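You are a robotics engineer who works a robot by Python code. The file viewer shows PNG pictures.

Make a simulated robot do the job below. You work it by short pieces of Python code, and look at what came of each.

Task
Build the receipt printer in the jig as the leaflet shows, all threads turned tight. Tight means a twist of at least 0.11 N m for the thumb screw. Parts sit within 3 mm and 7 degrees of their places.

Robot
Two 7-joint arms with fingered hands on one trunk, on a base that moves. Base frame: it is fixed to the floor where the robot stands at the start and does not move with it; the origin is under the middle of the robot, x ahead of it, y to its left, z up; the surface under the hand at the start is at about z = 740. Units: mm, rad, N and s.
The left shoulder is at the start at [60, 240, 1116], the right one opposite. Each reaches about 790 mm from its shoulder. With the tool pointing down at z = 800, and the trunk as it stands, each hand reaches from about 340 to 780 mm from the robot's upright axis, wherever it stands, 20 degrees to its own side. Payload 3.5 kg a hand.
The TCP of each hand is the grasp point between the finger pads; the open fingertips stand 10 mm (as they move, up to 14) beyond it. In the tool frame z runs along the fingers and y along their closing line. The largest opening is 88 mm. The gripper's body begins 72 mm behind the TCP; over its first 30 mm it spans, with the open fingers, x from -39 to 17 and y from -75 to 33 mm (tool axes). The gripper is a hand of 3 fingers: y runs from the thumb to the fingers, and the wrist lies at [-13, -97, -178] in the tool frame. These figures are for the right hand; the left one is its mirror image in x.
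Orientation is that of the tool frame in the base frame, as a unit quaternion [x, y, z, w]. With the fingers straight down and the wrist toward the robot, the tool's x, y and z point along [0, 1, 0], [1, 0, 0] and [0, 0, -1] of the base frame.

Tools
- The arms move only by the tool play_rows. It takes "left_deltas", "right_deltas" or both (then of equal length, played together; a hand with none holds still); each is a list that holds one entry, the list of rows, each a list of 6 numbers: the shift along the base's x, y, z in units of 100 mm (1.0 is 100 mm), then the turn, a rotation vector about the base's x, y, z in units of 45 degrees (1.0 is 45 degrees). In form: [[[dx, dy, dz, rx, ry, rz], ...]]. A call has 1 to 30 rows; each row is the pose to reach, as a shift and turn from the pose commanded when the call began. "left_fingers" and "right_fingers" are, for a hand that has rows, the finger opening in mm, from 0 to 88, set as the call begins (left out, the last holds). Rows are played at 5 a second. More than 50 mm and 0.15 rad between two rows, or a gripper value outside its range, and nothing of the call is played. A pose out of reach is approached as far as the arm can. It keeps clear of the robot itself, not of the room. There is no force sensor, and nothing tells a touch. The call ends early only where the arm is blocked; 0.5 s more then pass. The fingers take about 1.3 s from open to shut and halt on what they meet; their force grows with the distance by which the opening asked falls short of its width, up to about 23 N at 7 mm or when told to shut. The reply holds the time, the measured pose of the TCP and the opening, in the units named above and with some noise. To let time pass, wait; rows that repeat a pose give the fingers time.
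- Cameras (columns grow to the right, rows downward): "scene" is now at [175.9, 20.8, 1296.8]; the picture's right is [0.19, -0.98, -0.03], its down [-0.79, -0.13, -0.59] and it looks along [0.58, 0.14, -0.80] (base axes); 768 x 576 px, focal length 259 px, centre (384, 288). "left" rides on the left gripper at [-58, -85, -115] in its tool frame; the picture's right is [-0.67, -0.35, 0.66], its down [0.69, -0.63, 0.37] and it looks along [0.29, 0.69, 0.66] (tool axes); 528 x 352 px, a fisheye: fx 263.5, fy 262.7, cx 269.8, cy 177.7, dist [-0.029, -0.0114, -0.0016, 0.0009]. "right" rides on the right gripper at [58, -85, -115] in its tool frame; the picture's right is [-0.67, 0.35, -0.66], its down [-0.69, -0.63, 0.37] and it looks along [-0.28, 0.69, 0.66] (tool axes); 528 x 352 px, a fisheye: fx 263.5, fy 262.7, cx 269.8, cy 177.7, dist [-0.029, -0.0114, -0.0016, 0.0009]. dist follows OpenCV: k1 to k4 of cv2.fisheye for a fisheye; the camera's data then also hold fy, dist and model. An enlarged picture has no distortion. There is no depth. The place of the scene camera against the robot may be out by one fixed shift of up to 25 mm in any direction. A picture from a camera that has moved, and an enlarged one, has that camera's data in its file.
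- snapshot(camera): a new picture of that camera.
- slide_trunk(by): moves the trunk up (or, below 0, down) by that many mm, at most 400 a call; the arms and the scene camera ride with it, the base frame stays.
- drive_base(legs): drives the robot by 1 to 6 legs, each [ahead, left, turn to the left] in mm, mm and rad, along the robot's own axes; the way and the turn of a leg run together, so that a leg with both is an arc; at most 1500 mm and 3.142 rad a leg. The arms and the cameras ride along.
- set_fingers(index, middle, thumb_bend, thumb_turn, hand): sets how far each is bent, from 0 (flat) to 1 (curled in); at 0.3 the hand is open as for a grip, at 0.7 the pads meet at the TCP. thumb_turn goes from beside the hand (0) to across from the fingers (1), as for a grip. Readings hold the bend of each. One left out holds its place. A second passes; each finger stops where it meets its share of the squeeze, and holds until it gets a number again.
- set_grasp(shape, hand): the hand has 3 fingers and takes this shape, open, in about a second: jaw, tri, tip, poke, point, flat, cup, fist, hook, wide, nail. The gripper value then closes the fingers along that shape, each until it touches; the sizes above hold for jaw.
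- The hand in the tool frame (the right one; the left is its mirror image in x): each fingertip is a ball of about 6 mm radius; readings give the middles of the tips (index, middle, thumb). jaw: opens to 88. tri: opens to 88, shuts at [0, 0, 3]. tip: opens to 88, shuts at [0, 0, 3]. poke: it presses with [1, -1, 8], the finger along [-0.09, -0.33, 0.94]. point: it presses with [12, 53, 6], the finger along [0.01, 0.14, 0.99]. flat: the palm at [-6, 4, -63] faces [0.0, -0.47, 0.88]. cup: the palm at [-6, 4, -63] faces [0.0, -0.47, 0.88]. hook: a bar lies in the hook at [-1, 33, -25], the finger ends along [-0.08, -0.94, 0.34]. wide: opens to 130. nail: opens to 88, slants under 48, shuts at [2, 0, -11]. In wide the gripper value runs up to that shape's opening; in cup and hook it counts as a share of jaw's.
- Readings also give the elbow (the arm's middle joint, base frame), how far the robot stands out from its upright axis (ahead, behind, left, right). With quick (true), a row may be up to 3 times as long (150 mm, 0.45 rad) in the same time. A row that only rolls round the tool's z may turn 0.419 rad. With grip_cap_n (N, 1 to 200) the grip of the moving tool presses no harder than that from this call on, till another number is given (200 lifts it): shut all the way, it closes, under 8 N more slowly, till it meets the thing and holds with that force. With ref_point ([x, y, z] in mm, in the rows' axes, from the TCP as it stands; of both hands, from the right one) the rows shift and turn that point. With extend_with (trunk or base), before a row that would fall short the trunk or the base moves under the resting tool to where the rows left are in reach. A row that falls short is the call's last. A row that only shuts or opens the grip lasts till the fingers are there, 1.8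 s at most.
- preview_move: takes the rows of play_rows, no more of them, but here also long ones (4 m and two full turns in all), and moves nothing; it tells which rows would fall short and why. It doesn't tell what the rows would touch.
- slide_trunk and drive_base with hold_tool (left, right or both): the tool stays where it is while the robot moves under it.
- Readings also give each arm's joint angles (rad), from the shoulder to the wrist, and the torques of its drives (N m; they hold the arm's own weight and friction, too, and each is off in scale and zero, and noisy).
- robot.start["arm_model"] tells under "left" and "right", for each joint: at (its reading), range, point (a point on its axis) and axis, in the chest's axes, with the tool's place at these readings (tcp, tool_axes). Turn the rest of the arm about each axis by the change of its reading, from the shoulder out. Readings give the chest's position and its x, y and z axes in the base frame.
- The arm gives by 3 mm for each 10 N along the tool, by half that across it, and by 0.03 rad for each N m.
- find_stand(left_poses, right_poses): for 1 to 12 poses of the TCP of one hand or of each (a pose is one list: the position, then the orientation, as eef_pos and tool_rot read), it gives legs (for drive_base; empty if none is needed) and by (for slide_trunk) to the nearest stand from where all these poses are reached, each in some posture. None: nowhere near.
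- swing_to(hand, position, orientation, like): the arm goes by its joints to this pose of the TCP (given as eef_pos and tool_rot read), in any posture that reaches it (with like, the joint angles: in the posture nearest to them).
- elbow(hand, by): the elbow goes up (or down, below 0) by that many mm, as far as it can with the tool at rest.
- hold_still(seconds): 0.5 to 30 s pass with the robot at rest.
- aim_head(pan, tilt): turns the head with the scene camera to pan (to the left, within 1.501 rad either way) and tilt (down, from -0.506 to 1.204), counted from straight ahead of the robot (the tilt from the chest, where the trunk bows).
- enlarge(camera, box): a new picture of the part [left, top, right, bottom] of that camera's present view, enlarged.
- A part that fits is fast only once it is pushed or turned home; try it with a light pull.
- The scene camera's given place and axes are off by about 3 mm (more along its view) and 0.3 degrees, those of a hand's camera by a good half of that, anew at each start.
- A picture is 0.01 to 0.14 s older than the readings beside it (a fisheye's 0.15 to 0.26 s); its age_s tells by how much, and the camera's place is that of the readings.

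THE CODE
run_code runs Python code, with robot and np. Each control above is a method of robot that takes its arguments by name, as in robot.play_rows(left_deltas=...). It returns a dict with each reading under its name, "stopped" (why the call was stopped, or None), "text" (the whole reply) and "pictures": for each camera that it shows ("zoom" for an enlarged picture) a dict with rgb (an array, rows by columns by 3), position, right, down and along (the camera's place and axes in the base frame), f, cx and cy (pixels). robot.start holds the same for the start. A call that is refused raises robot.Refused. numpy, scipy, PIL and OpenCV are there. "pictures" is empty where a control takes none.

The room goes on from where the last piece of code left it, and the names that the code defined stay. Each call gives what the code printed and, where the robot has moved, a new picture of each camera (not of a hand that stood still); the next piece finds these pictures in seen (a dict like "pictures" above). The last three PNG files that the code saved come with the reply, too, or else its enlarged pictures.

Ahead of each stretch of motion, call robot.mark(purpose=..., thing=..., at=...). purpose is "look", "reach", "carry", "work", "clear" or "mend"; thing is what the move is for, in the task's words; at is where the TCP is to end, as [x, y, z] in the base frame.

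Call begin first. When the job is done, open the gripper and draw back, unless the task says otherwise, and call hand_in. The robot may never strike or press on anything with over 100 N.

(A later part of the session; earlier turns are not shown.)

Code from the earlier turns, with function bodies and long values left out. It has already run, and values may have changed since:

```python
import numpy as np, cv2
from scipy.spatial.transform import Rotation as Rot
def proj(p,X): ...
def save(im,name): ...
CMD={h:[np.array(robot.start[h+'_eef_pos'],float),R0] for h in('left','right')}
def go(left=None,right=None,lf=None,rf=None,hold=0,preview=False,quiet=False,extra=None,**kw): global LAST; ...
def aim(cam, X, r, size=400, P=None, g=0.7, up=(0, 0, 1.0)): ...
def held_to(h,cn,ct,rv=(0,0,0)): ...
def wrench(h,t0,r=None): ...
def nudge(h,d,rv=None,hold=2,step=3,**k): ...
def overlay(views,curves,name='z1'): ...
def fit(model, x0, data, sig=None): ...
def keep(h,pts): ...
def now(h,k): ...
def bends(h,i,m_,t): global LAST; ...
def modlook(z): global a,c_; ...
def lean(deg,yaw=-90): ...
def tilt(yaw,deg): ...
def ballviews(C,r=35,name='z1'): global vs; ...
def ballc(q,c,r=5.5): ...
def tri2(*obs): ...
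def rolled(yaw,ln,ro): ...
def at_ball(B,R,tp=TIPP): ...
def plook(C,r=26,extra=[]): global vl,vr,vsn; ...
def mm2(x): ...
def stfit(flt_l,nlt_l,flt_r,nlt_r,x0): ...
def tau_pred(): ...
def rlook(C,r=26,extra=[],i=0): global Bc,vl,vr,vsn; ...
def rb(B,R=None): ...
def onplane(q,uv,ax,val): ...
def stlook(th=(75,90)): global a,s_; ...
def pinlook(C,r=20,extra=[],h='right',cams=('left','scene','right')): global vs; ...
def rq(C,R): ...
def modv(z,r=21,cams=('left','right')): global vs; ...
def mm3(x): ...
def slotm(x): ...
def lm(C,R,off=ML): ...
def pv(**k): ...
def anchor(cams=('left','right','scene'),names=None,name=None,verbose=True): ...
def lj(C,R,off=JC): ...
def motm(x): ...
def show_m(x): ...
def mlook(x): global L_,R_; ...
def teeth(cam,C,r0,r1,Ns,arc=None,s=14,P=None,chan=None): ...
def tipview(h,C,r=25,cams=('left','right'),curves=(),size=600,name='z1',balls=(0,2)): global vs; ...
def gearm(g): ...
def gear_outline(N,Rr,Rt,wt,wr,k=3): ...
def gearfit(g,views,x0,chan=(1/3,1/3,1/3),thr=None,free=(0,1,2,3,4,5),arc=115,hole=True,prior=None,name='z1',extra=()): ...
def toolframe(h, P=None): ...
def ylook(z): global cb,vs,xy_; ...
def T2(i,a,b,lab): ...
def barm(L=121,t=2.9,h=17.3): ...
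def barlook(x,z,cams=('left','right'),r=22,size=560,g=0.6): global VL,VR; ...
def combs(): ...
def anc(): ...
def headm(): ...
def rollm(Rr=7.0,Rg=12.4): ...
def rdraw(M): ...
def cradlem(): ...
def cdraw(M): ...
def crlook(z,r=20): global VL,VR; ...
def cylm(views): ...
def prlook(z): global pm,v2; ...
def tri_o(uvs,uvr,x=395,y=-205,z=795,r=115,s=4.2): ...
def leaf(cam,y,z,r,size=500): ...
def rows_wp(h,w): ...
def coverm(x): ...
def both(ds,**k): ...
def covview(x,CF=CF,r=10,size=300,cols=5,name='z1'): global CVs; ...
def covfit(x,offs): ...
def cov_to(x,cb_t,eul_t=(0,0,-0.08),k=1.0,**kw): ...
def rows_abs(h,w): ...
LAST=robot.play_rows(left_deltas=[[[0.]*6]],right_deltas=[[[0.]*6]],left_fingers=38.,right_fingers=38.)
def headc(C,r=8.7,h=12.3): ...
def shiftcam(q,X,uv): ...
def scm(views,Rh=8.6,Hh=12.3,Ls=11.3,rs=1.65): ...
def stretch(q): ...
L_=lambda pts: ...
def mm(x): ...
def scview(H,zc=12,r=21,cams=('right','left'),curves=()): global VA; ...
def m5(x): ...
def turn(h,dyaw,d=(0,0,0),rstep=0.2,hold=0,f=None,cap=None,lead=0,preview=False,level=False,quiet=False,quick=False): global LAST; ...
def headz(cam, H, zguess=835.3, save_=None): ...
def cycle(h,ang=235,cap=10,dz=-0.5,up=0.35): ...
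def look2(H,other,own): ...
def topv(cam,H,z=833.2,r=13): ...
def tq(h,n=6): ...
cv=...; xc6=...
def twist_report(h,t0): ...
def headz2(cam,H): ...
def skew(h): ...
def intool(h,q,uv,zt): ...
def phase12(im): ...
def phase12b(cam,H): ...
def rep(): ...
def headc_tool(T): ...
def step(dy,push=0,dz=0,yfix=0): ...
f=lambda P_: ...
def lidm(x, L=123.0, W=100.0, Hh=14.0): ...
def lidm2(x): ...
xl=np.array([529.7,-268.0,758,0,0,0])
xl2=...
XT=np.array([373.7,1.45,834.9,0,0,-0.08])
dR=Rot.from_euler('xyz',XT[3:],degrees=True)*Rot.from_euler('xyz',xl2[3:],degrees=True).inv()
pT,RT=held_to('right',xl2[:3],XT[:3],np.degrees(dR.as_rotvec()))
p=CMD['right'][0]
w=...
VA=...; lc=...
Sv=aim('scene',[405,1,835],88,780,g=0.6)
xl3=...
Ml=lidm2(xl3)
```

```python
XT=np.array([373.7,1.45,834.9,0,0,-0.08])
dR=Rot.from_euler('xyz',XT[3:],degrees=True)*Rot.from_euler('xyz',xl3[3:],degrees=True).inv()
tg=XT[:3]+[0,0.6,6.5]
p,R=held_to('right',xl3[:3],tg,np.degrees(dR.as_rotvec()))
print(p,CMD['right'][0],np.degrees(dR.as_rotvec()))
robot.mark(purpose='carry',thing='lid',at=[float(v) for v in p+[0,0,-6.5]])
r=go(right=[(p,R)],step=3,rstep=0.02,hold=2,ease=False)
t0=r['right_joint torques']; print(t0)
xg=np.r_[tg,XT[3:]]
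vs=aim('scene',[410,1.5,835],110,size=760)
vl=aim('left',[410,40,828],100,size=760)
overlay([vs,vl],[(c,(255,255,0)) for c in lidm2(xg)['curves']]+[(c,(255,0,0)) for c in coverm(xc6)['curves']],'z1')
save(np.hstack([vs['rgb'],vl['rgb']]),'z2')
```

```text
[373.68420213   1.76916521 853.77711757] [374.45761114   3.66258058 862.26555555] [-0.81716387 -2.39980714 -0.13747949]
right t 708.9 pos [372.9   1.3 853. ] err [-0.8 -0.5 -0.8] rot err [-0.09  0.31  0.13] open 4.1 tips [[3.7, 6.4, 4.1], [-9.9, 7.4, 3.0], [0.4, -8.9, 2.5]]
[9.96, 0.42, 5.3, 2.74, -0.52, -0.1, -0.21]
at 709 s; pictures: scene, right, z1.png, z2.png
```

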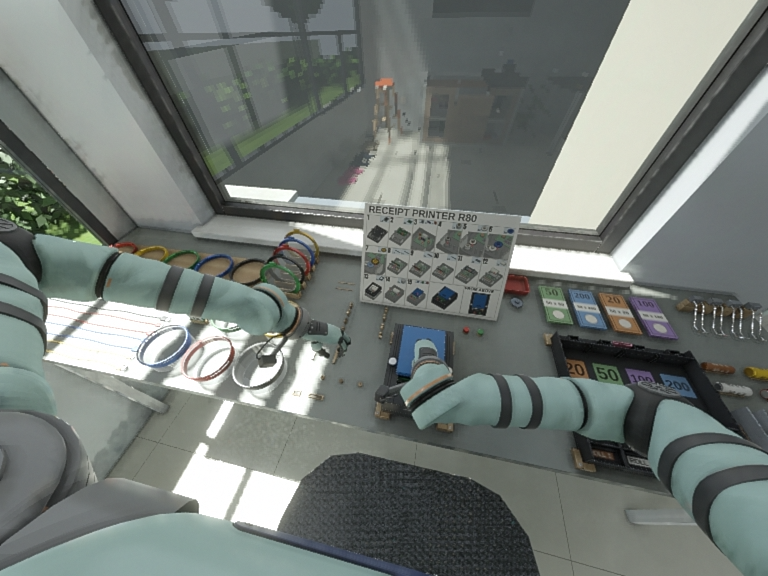

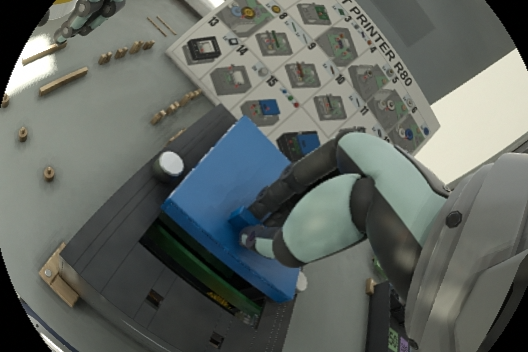

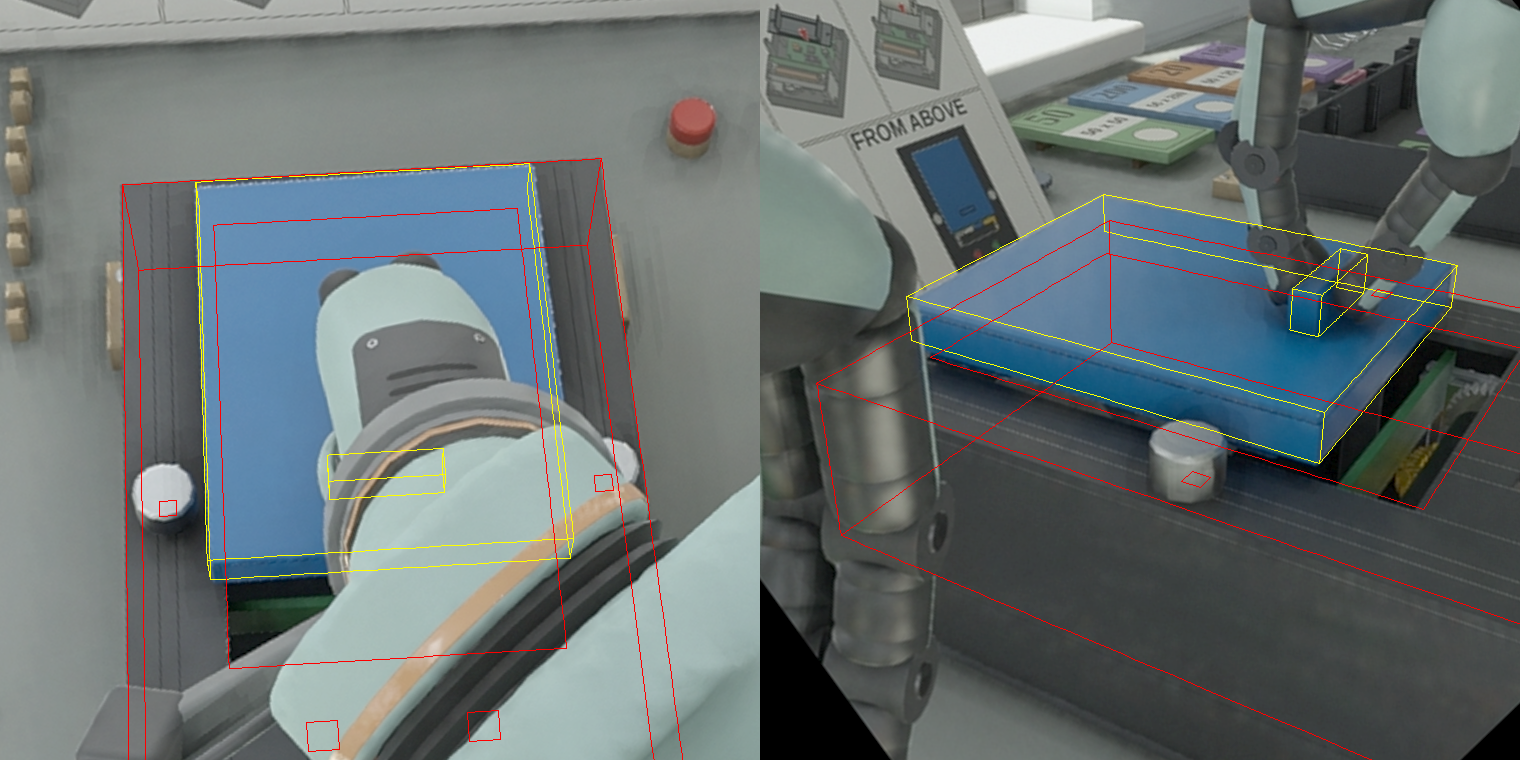

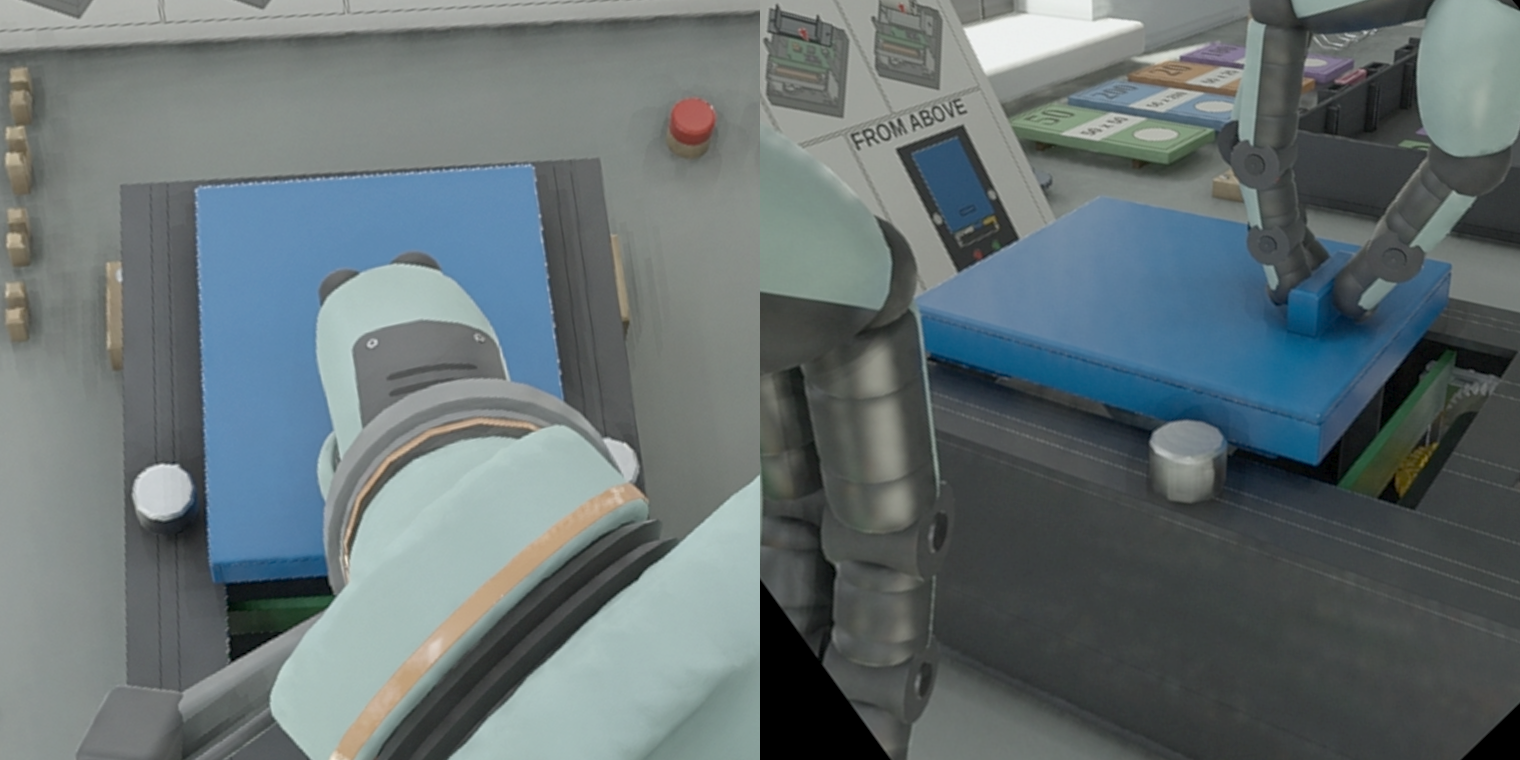

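```python
p=CMD['right'][0]+[0.4,0.0,-7.5]
robot.mark(purpose='carry',thing='lid',at=[float(v) for v in p])
r=go(right=[(p,CMD['right'][1])],step=2.5,rstep=0.02,hold=2,ease=False)
print(wrench('right',t0))
vs=aim('scene',[410,1.5,835],110,size=760)
vl=aim('left',[410,40,828],100,size=760)
overlay([vs,vl],[(c,(255,255,0)) for c in lidm2(XT)['curves']]+[(c,(255,0,0)) for c in coverm(xc6)['curves']],'z1')
save(np.hstack([vs['rgb'],vl['rgb']]),'z2')
```

```text
right t 710.3 pos [374.3   2.3 846.7] err [0.2 0.5 0.4] rot err [ 0.01  0.23 -0.03] open 3.6 tips [[4.5, 7.5, 3.0], [-9.9, 7.4, 3.0], [0.4, -8.9, 2.5]]
(array([ 0.39,  1.52,  3.04, -0.23,  0.07, -0.22]), array([0.3, 0.4, 2.8]))
at 710 s; pictures: scene, right, z1.png, z2.png
```

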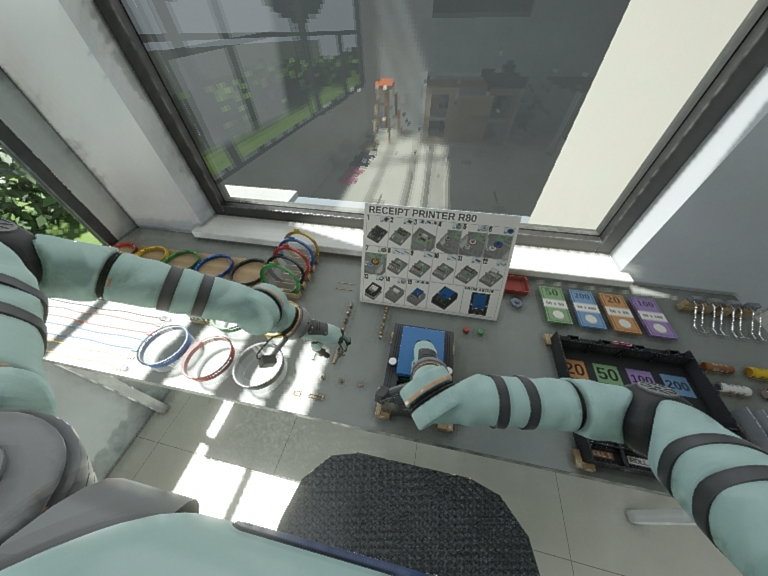

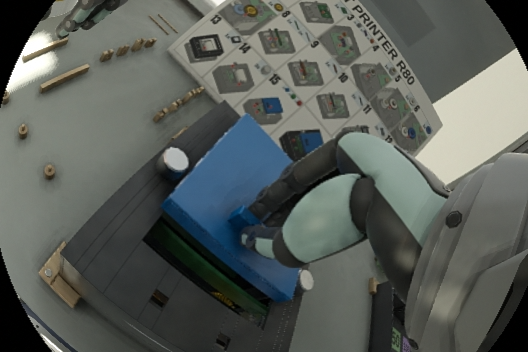

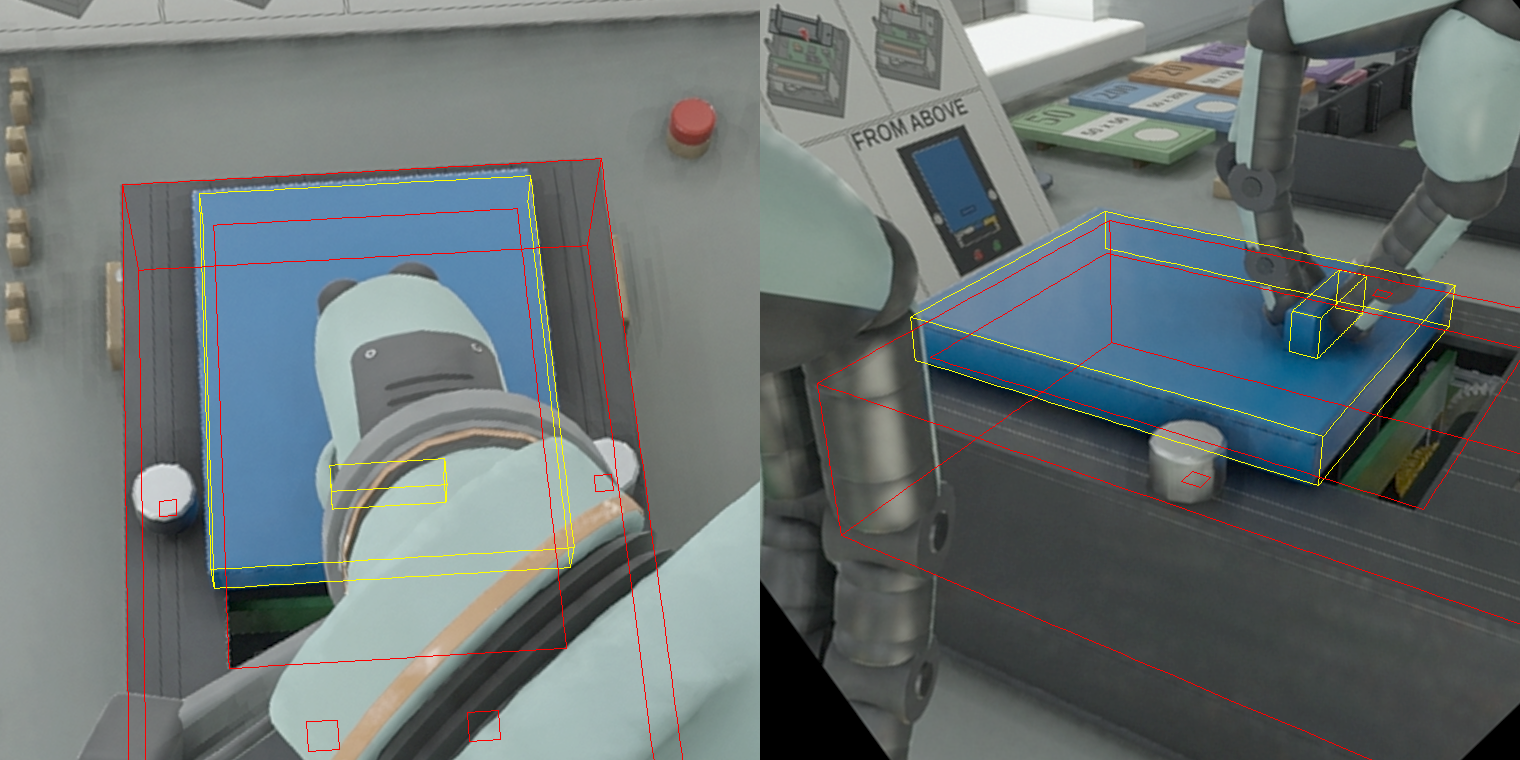

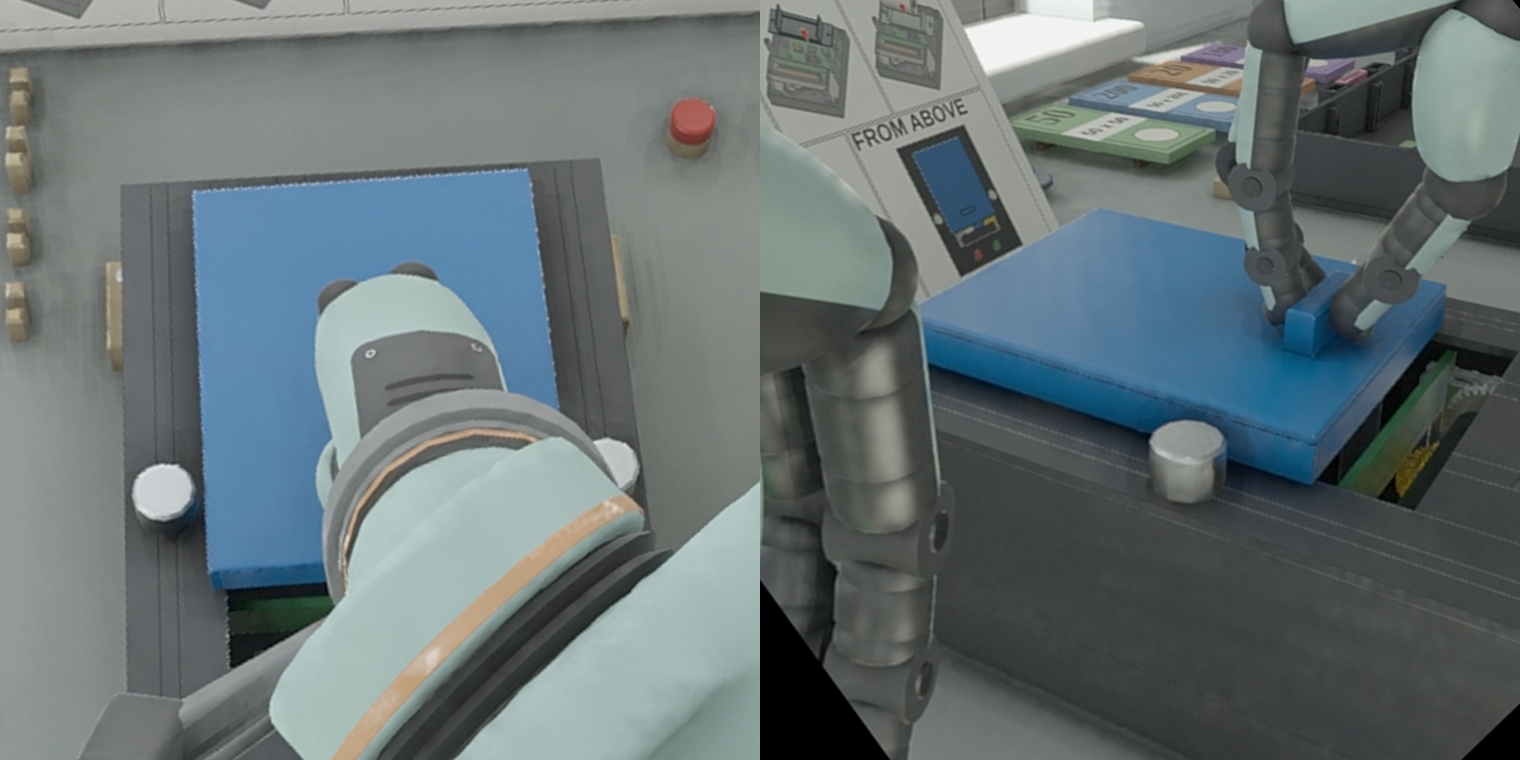

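```python
M=lidm2(XT); C=coverm(xc6)
a=aim('left',[465,52,825],22,size=500,g=0.55); b=aim('left',[420,52,824],22,size=500,g=0.55); c=aim('left',[356,50,825],22,size=500,g=0.55)
d=aim('scene',[478,52,830],25,size=500); e=aim('scene',[478,-50,830],25,size=500); f_=aim('scene',[360,52,828],25,size=500)
VV=[a,b,c,d,e,f_]
save(np.vstack([np.hstack([stretch(v)['rgb'] if isinstance(stretch(v),dict) else stretch(v) for v in VV[:3]]),np.hstack([v['rgb'] for v in VV[3:]])]),'z2')
cur=[(c_,(255,255,0)) for c_ in M['curves']]+[(c_,(255,0,0)) for c_ in C['curves']]
overlay(VV[:3],cur,'z1'); overlay(VV[3:],cur,'z3')
```

```text
at 710 s; pictures: z2.png, z1.png, z3.png
```

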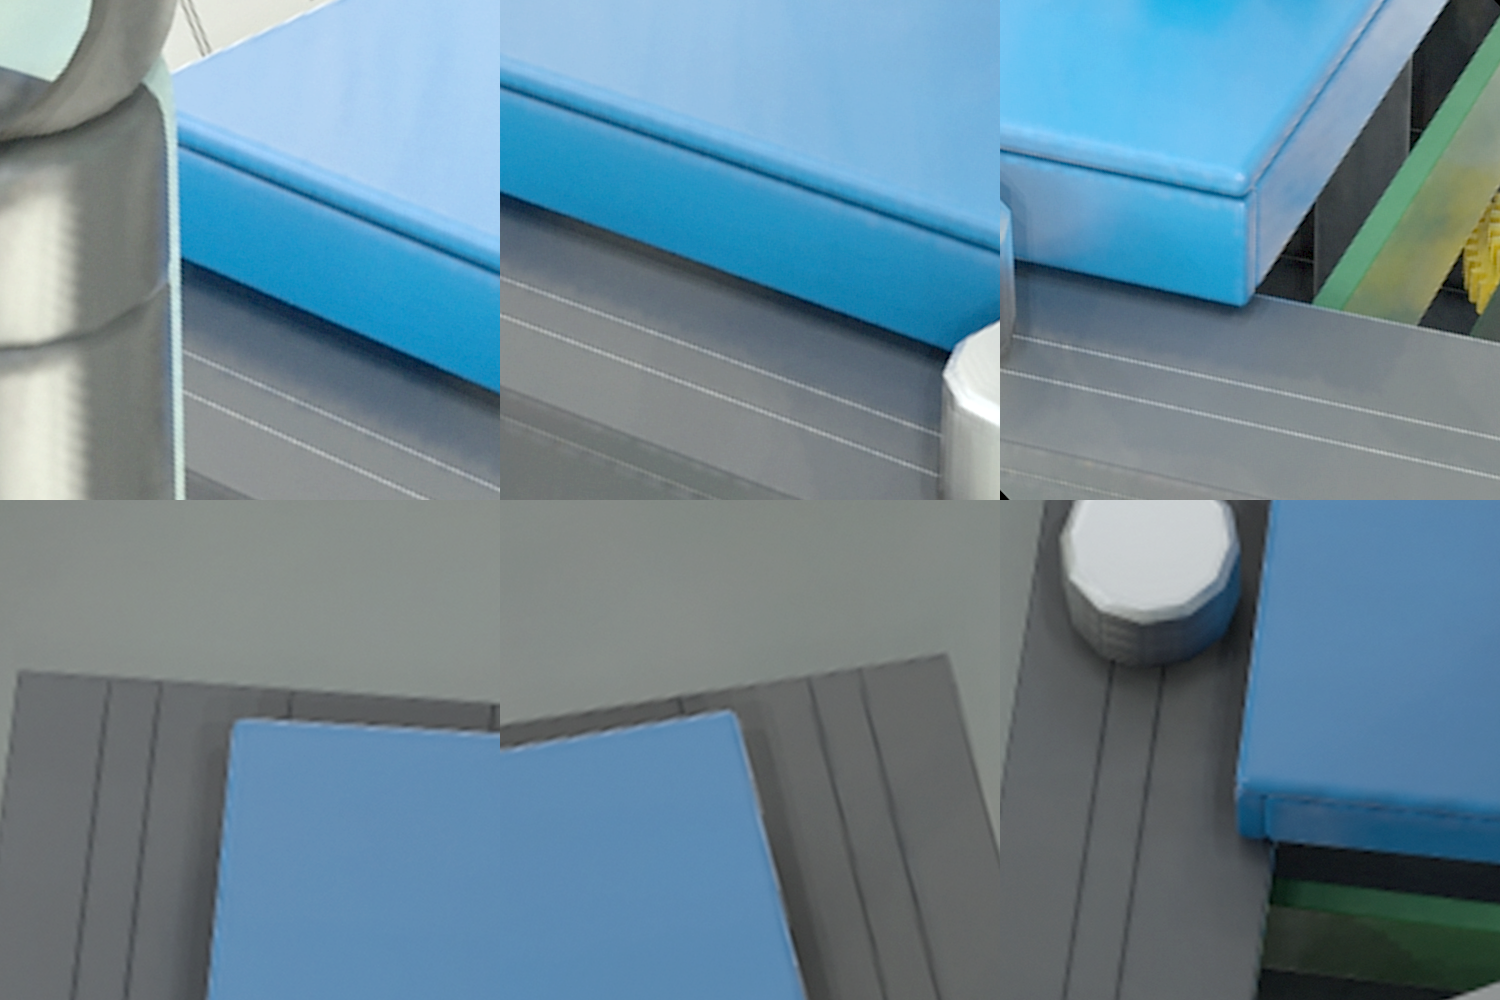

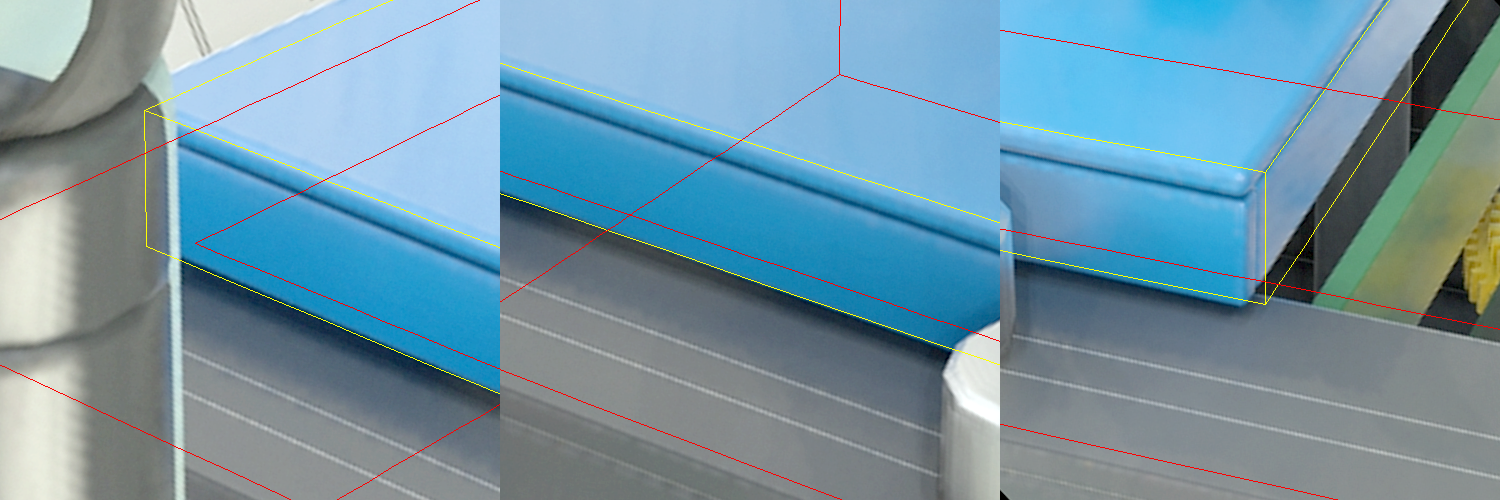

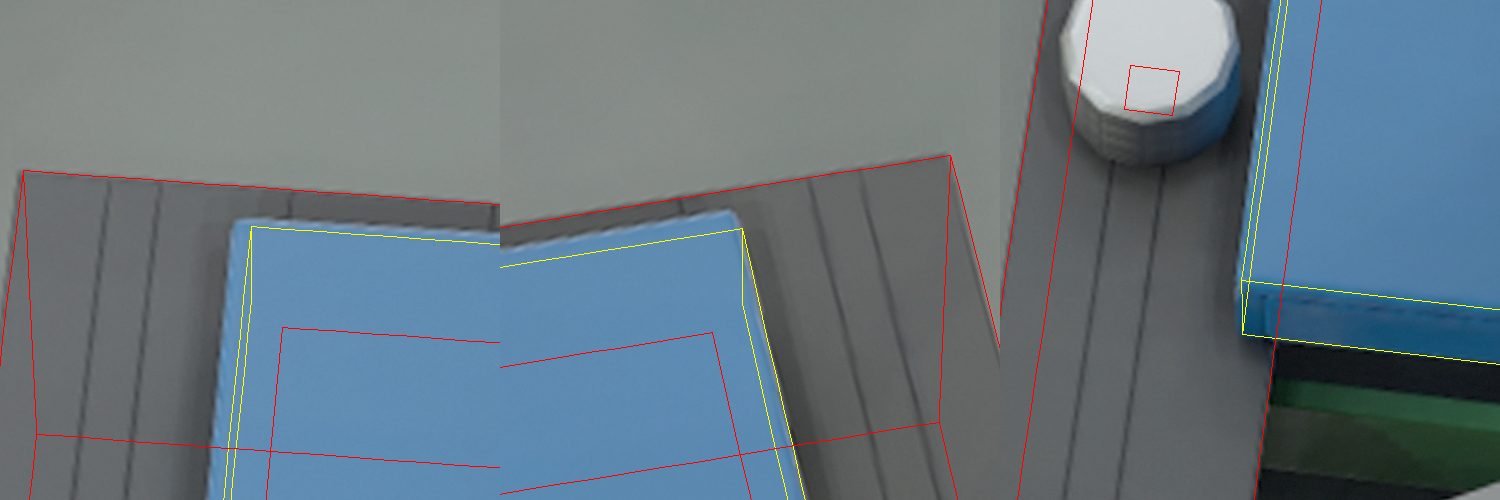

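```python
print(M.keys())
w=aim('left',[345,48.5,821],30,size=760,g=0.5)
s2=aim('right',[356,0,826],70,size=760,g=0.55)
overlay([w,s2],cur,'z1')
save(np.hstack([w['rgb'],s2['rgb']]),'z2')
print(proj(w,C['wFL']))
```

```text
dict_keys(['FLt', 'FLb', 'FL', 'hFLt', 'hFLb', 'hFL', 'FRt', 'FRb', 'FR', 'hFRt', 'hFRb', 'hFR', 'BLt', 'BLb', 'BL', 'hBLt', 'hBLb', 'hBL', 'BRt', 'BRb', 'BR', 'hBRt', 'hBRb', 'hBR', 'Ft', 'Fb', 'hFt', 'hFb', 'Bt', 'Bb', 'hBt', 'hBb', 'Lt', 'Lb', 'hLt', 'hLb', 'Rt', 'Rb', 'hRt', 'hRb', 'curves', 'cb'])
[568.47227094 413.87400212]
at 710 s; pictures: z1.png, z2.png
```

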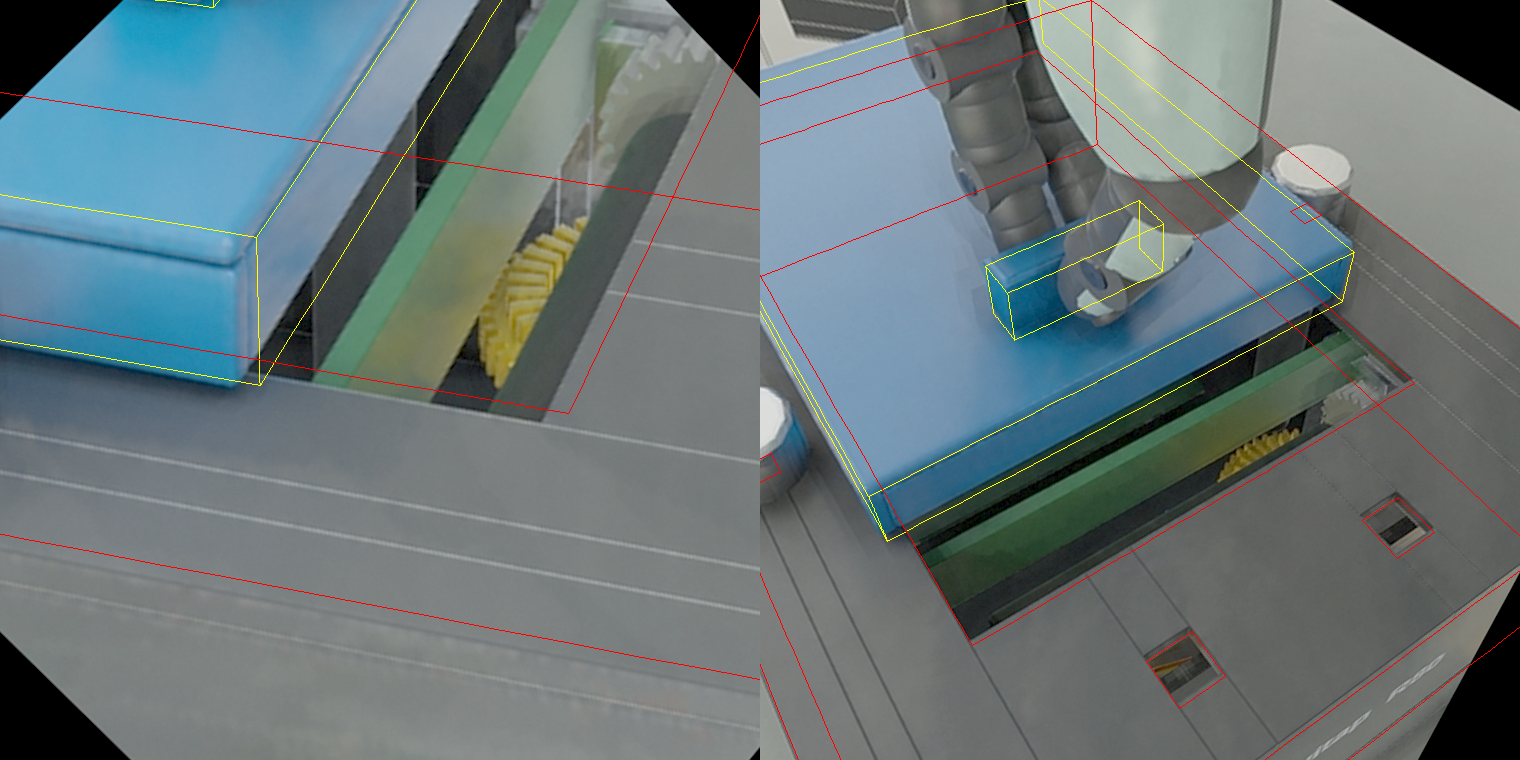

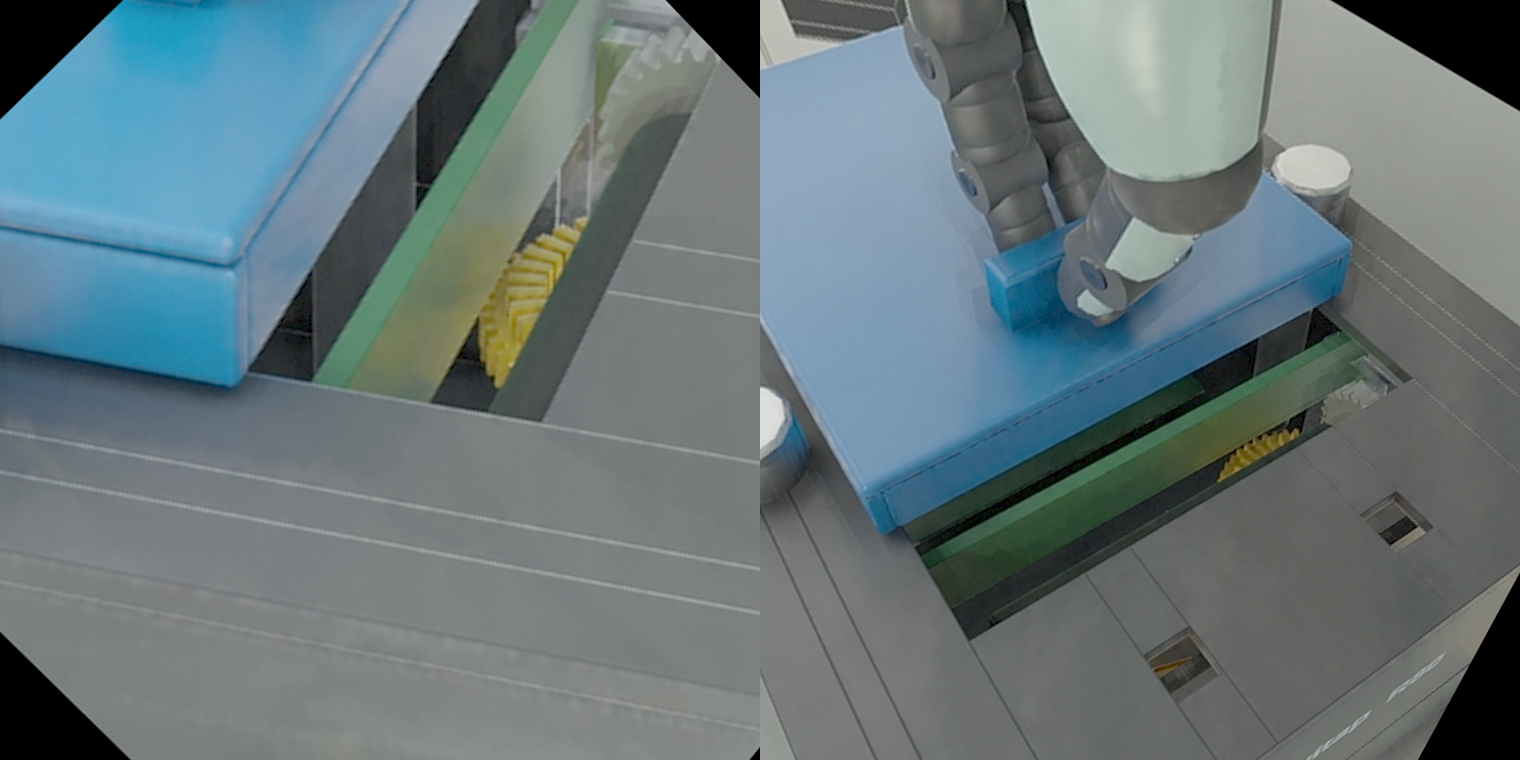

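```python
o0=w['position'].copy(); shiftcam(w,C['wFL'],(543,423)); dLc=w['position']-o0
for v in (a,b,c): v['position']=v['position']+dLc
xl4=fit(lidm2,XT,[(w,'FLb',[(238,388)]),(a,'Lb',[(185,262),(497,393)]),(b,'Lb',[(2,192),(440,345)]),(d,'BLt',[(232,218)]),(e,'BRt',[(238,210)]),(f_,'FLb',[(239,336)])],sig=np.array([3,3,3,1,2,2.]))
M4=lidm2(xl4)
for k in ('FLb','FRb','BLb','BRb'): print(k,M4[k].round(1))
```

```text
cam shift [-1.98  0.71]
fit [373.39   2.02 836.65  -0.7   -0.68   0.3 ] res px [ 1. -1. -2. -0.  1.  2.  6.  0. -8.  0. -0. -1. -0.  0.  1. -1. -1.  0.]
FLb [353.3  52.2 821.8]
FRb [353.8 -48.8 823. ]
BLb [477.3  52.9 823.3]
BRb [477.8 -48.1 824.5]
at 710 s; pictures: none, as the robot has not moved
```

```python
robot.mark(purpose='work',thing='lid',at=[float(v) for v in CMD['right'][0]+[0,-0.6,-3]])
r=nudge('right',[0,-0.6,-3.0],rv=[0.6,0.8,-0.35],hold=2,step=1.5)
print(wrench('right',t0))
def lidlook():
    global a,b,c,d,e,f_,w
    a=aim('left',[465,52,825],22,size=500,g=0.55); b=aim('left',[420,52,824],22,size=500,g=0.55); c=aim('left',[350,50,825],26,size=500,g=0.55)
    for v in (a,b,c): v['position']=v['position']+dLc
    d=aim('scene',[478,52,830],25,size=500); e=aim('scene',[478,-50,830],25,size=500); f_=aim('scene',[360,52,828],25,size=500)
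    VV=[a,b,c,d,e,f_]
    save(np.vstack([np.hstack([v['rgb'] for v in VV[:3]]),np.hstack([v['rgb'] for v in VV[3:]])]),'z2')
    overlay(VV[:3],cur,'z1'); overlay(VV[3:],cur,'z3')
lidlook()
```

```text
right t 711.3 pos [373.9   1.9 846.3] err [-0.2  0.7  3. ] rot err [-0.09 -0.07  0.04] open 2.8 tips [[4.9, 6.7, 4.0], [-9.9, 7.4, 3.0], [0.4, -8.9, 2.5]]
   torques [6.43, 1.85, 1.85, 0.55, 0.77, 0.68, -0.29]
(array([ 0.1 ,  1.48, 12.43, -0.43,  0.25, -0.33]), array([-0.5, -0.6, 11.9]))
at 711 s; pictures: scene, z2.png, z1.png, z3.png
```

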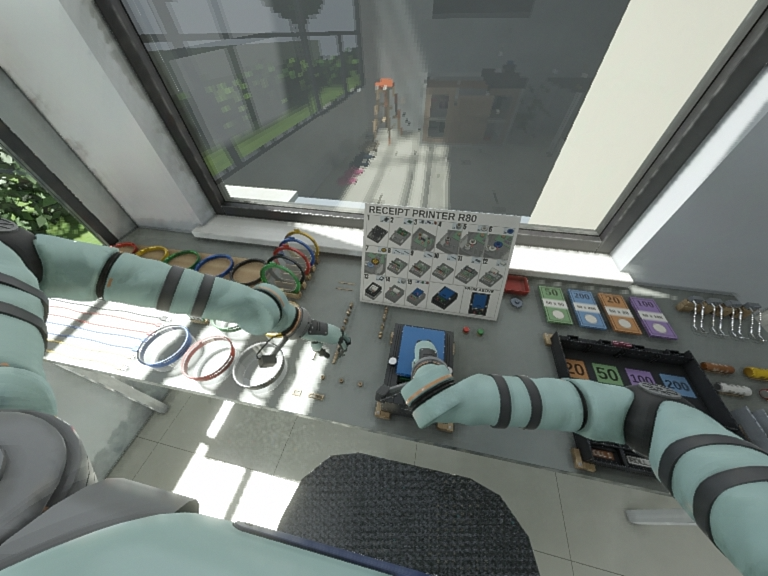

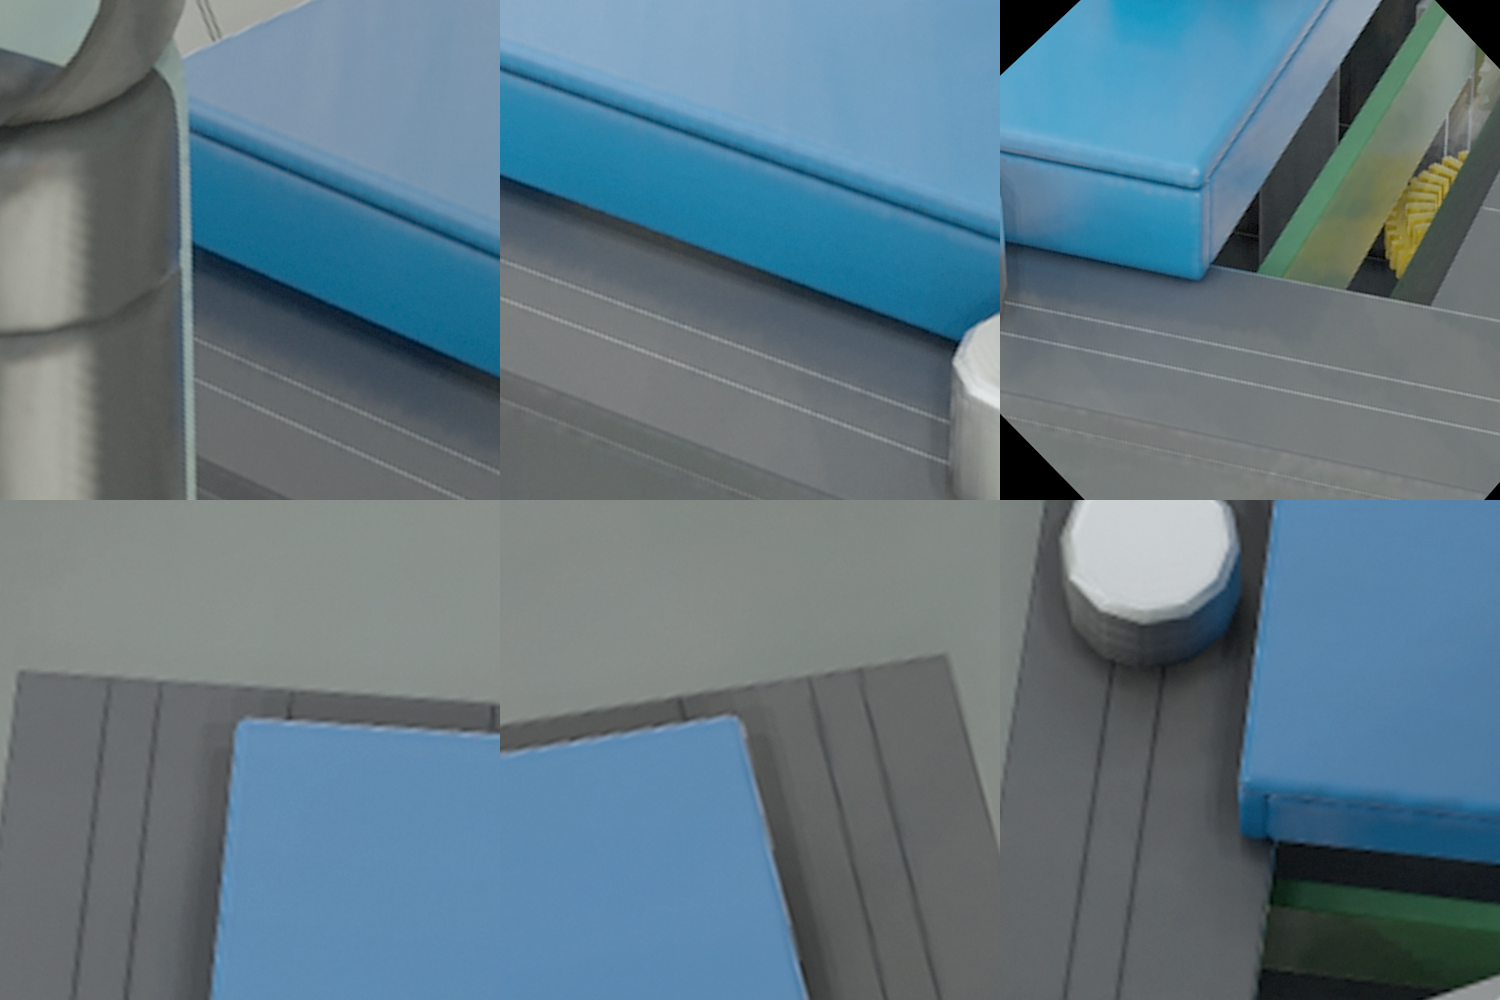

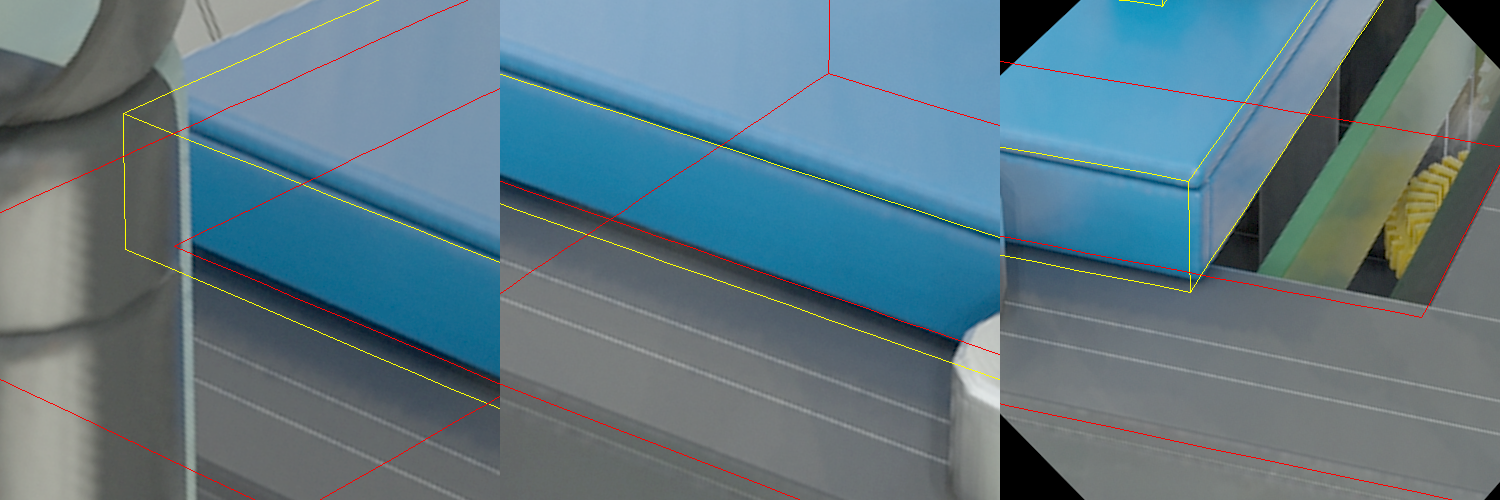

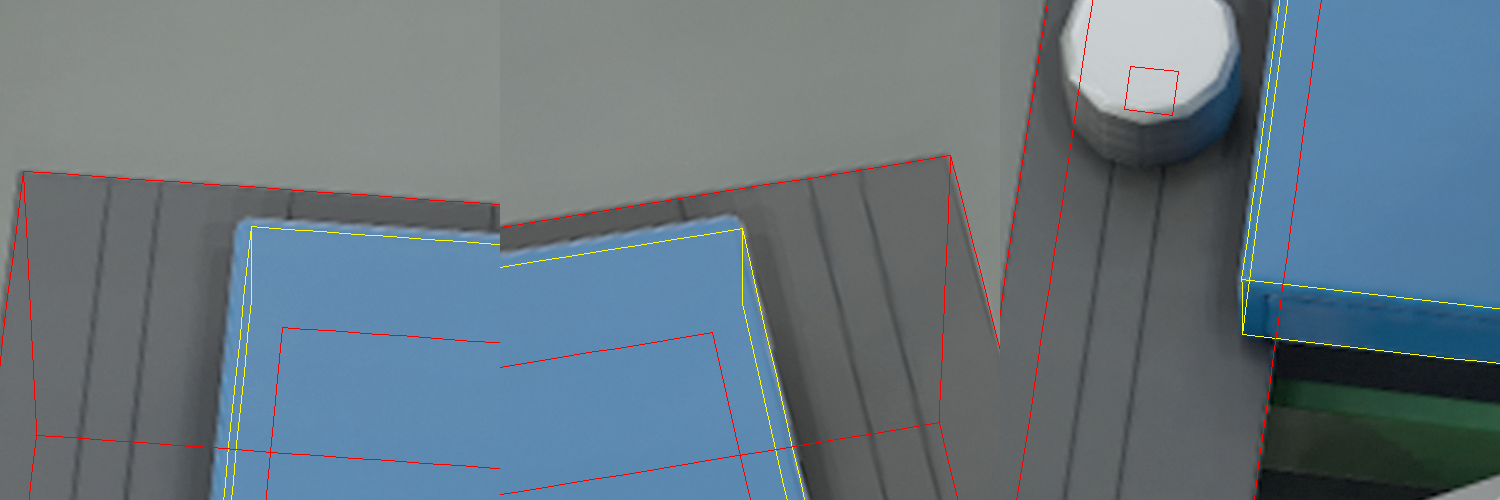

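```python
for v,L,S in ((a,[(200,250),(495,378)],[(200,342),(495,470)]),(b,[(3,178),(445,338)],[(3,261),(445,420)]),(c,[(8,243),(198,281)],[(8,303),(495,398)])):
    print('lid',[onplane(v,u,2,820.9).round(1) for u in L],'seam',[onplane(v,u,2,820.9).round(1) for u in S],v['position'].round(1))
print('win',[onplane(c,u,2,820.9).round(1) for u in [(215,265),(430,305)]])
print('scene seam',[onplane(d,u,2,820.9).round(1) for u in [(163,182),(130,495)]],[onplane(f_,u,2,820.9).round(1) for u in [(163,172),(118,495)]])
print('scene lid',onplane(f_,(241,336),2,820.9).round(1), onplane(d,(236,217),2,834.9).round(1),onplane(e,(242,214),2,834.9).round(1))
q=aim('left',[420,52,822],14,size=760,g=0.4); q2=aim('left',[462,52,822],14,size=760,g=0.4)
save(np.hstack([q['rgb'],q2['rgb']]),'z1')
```

```text
lid [array([472.7,  47.3, 820.9]), array([437.9,  47.9, 820.9])] seam [array([460.7,  60.1, 820.9]), array([428.2,  59.9, 820.9])] [276.5 256.2 967.2]
lid [array([448.6,  47.8, 820.9]), array([399.3,  48.8, 820.9])] seam [array([438.9,  60. , 820.9]), array([392.4,  59.9, 820.9])] [276.5 256.2 967.2]
lid [array([375.6,  49.5, 820.9]), array([353.7,  49.7, 820.9])] seam [array([371. ,  60.1, 820.9]), array([319. ,  59.7, 820.9])] [276.5 256.2 967.2]
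win [array([353.1,  46.2, 820.9]), array([329.4,  46.1, 820.9])]
scene seam [array([491.5,  62. , 820.9]), array([453.9,  61.9, 820.9])] [array([370.6,  62.2, 820.9]), array([335. ,  62.1, 820.9])]
scene lid [353.6  52.1 820.9] [478.5  53.4 834.9] [479.1 -49.5 834.9]
at 711 s; pictures: z1.png
```

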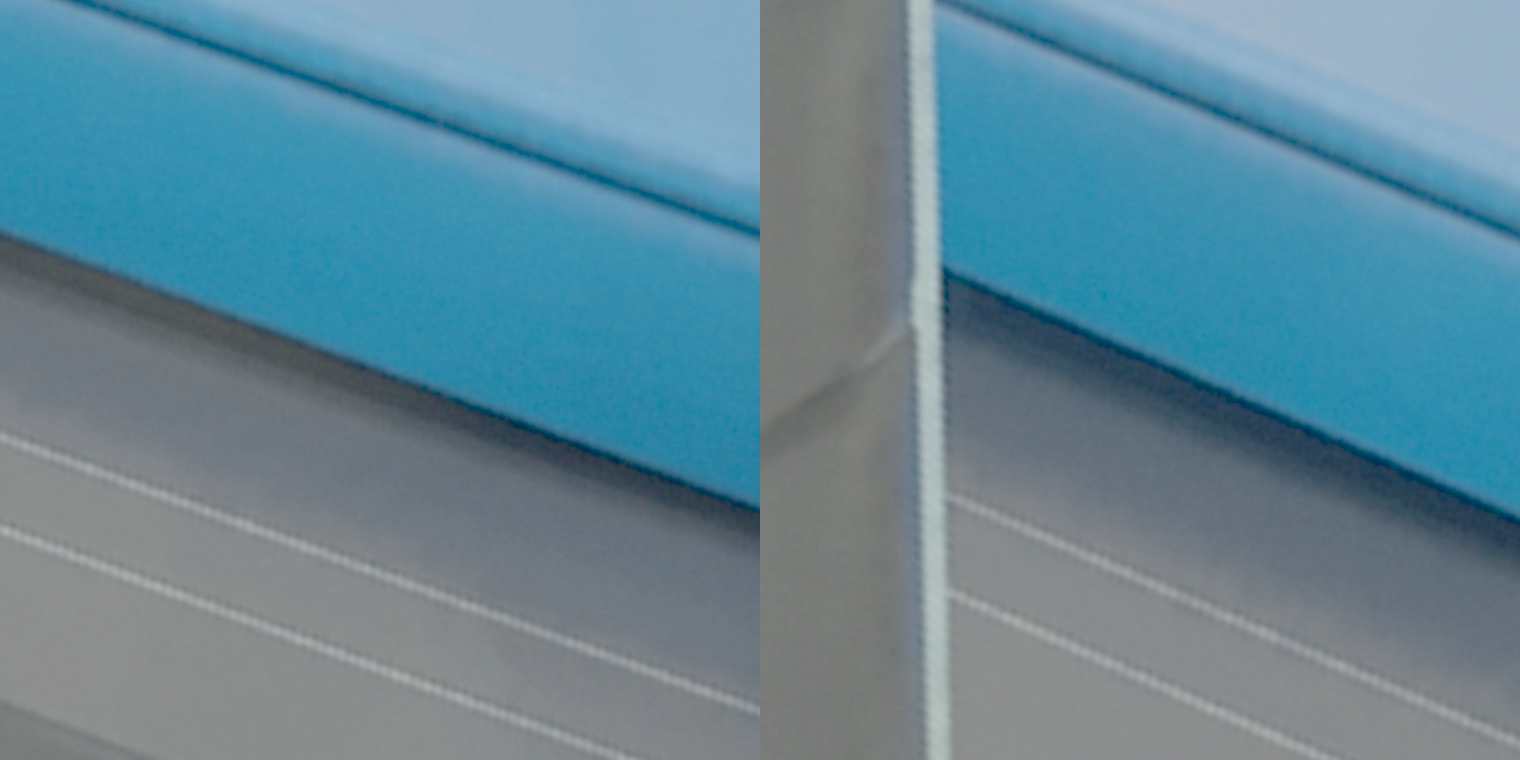

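```python
r=nudge('right',[0.2,0,1.2],rv=[0.0,1.6,0],hold=2,step=1.5)
print(wrench('right',t0))
lidlook()
```

```text
right t 712.0 pos [374.2   1.9 846.2] err [-0.1  0.7  1.7] rot err [ 0.14 -0.13 -0.02] open 2.8 tips [[6.3, 5.9, 3.3], [-9.9, 7.4, 3.0], [0.4, -8.9, 2.5]]
   torques [7.22, 1.38, 3.16, 1.64, 0.16, 0.18, -0.23]
(array([ 1.76,  2.06,  7.07, -0.32,  0.44, -0.11]), array([0.3, 0.7, 6.2]))
at 712 s; pictures: scene, z2.png, z1.png, z3.png
```

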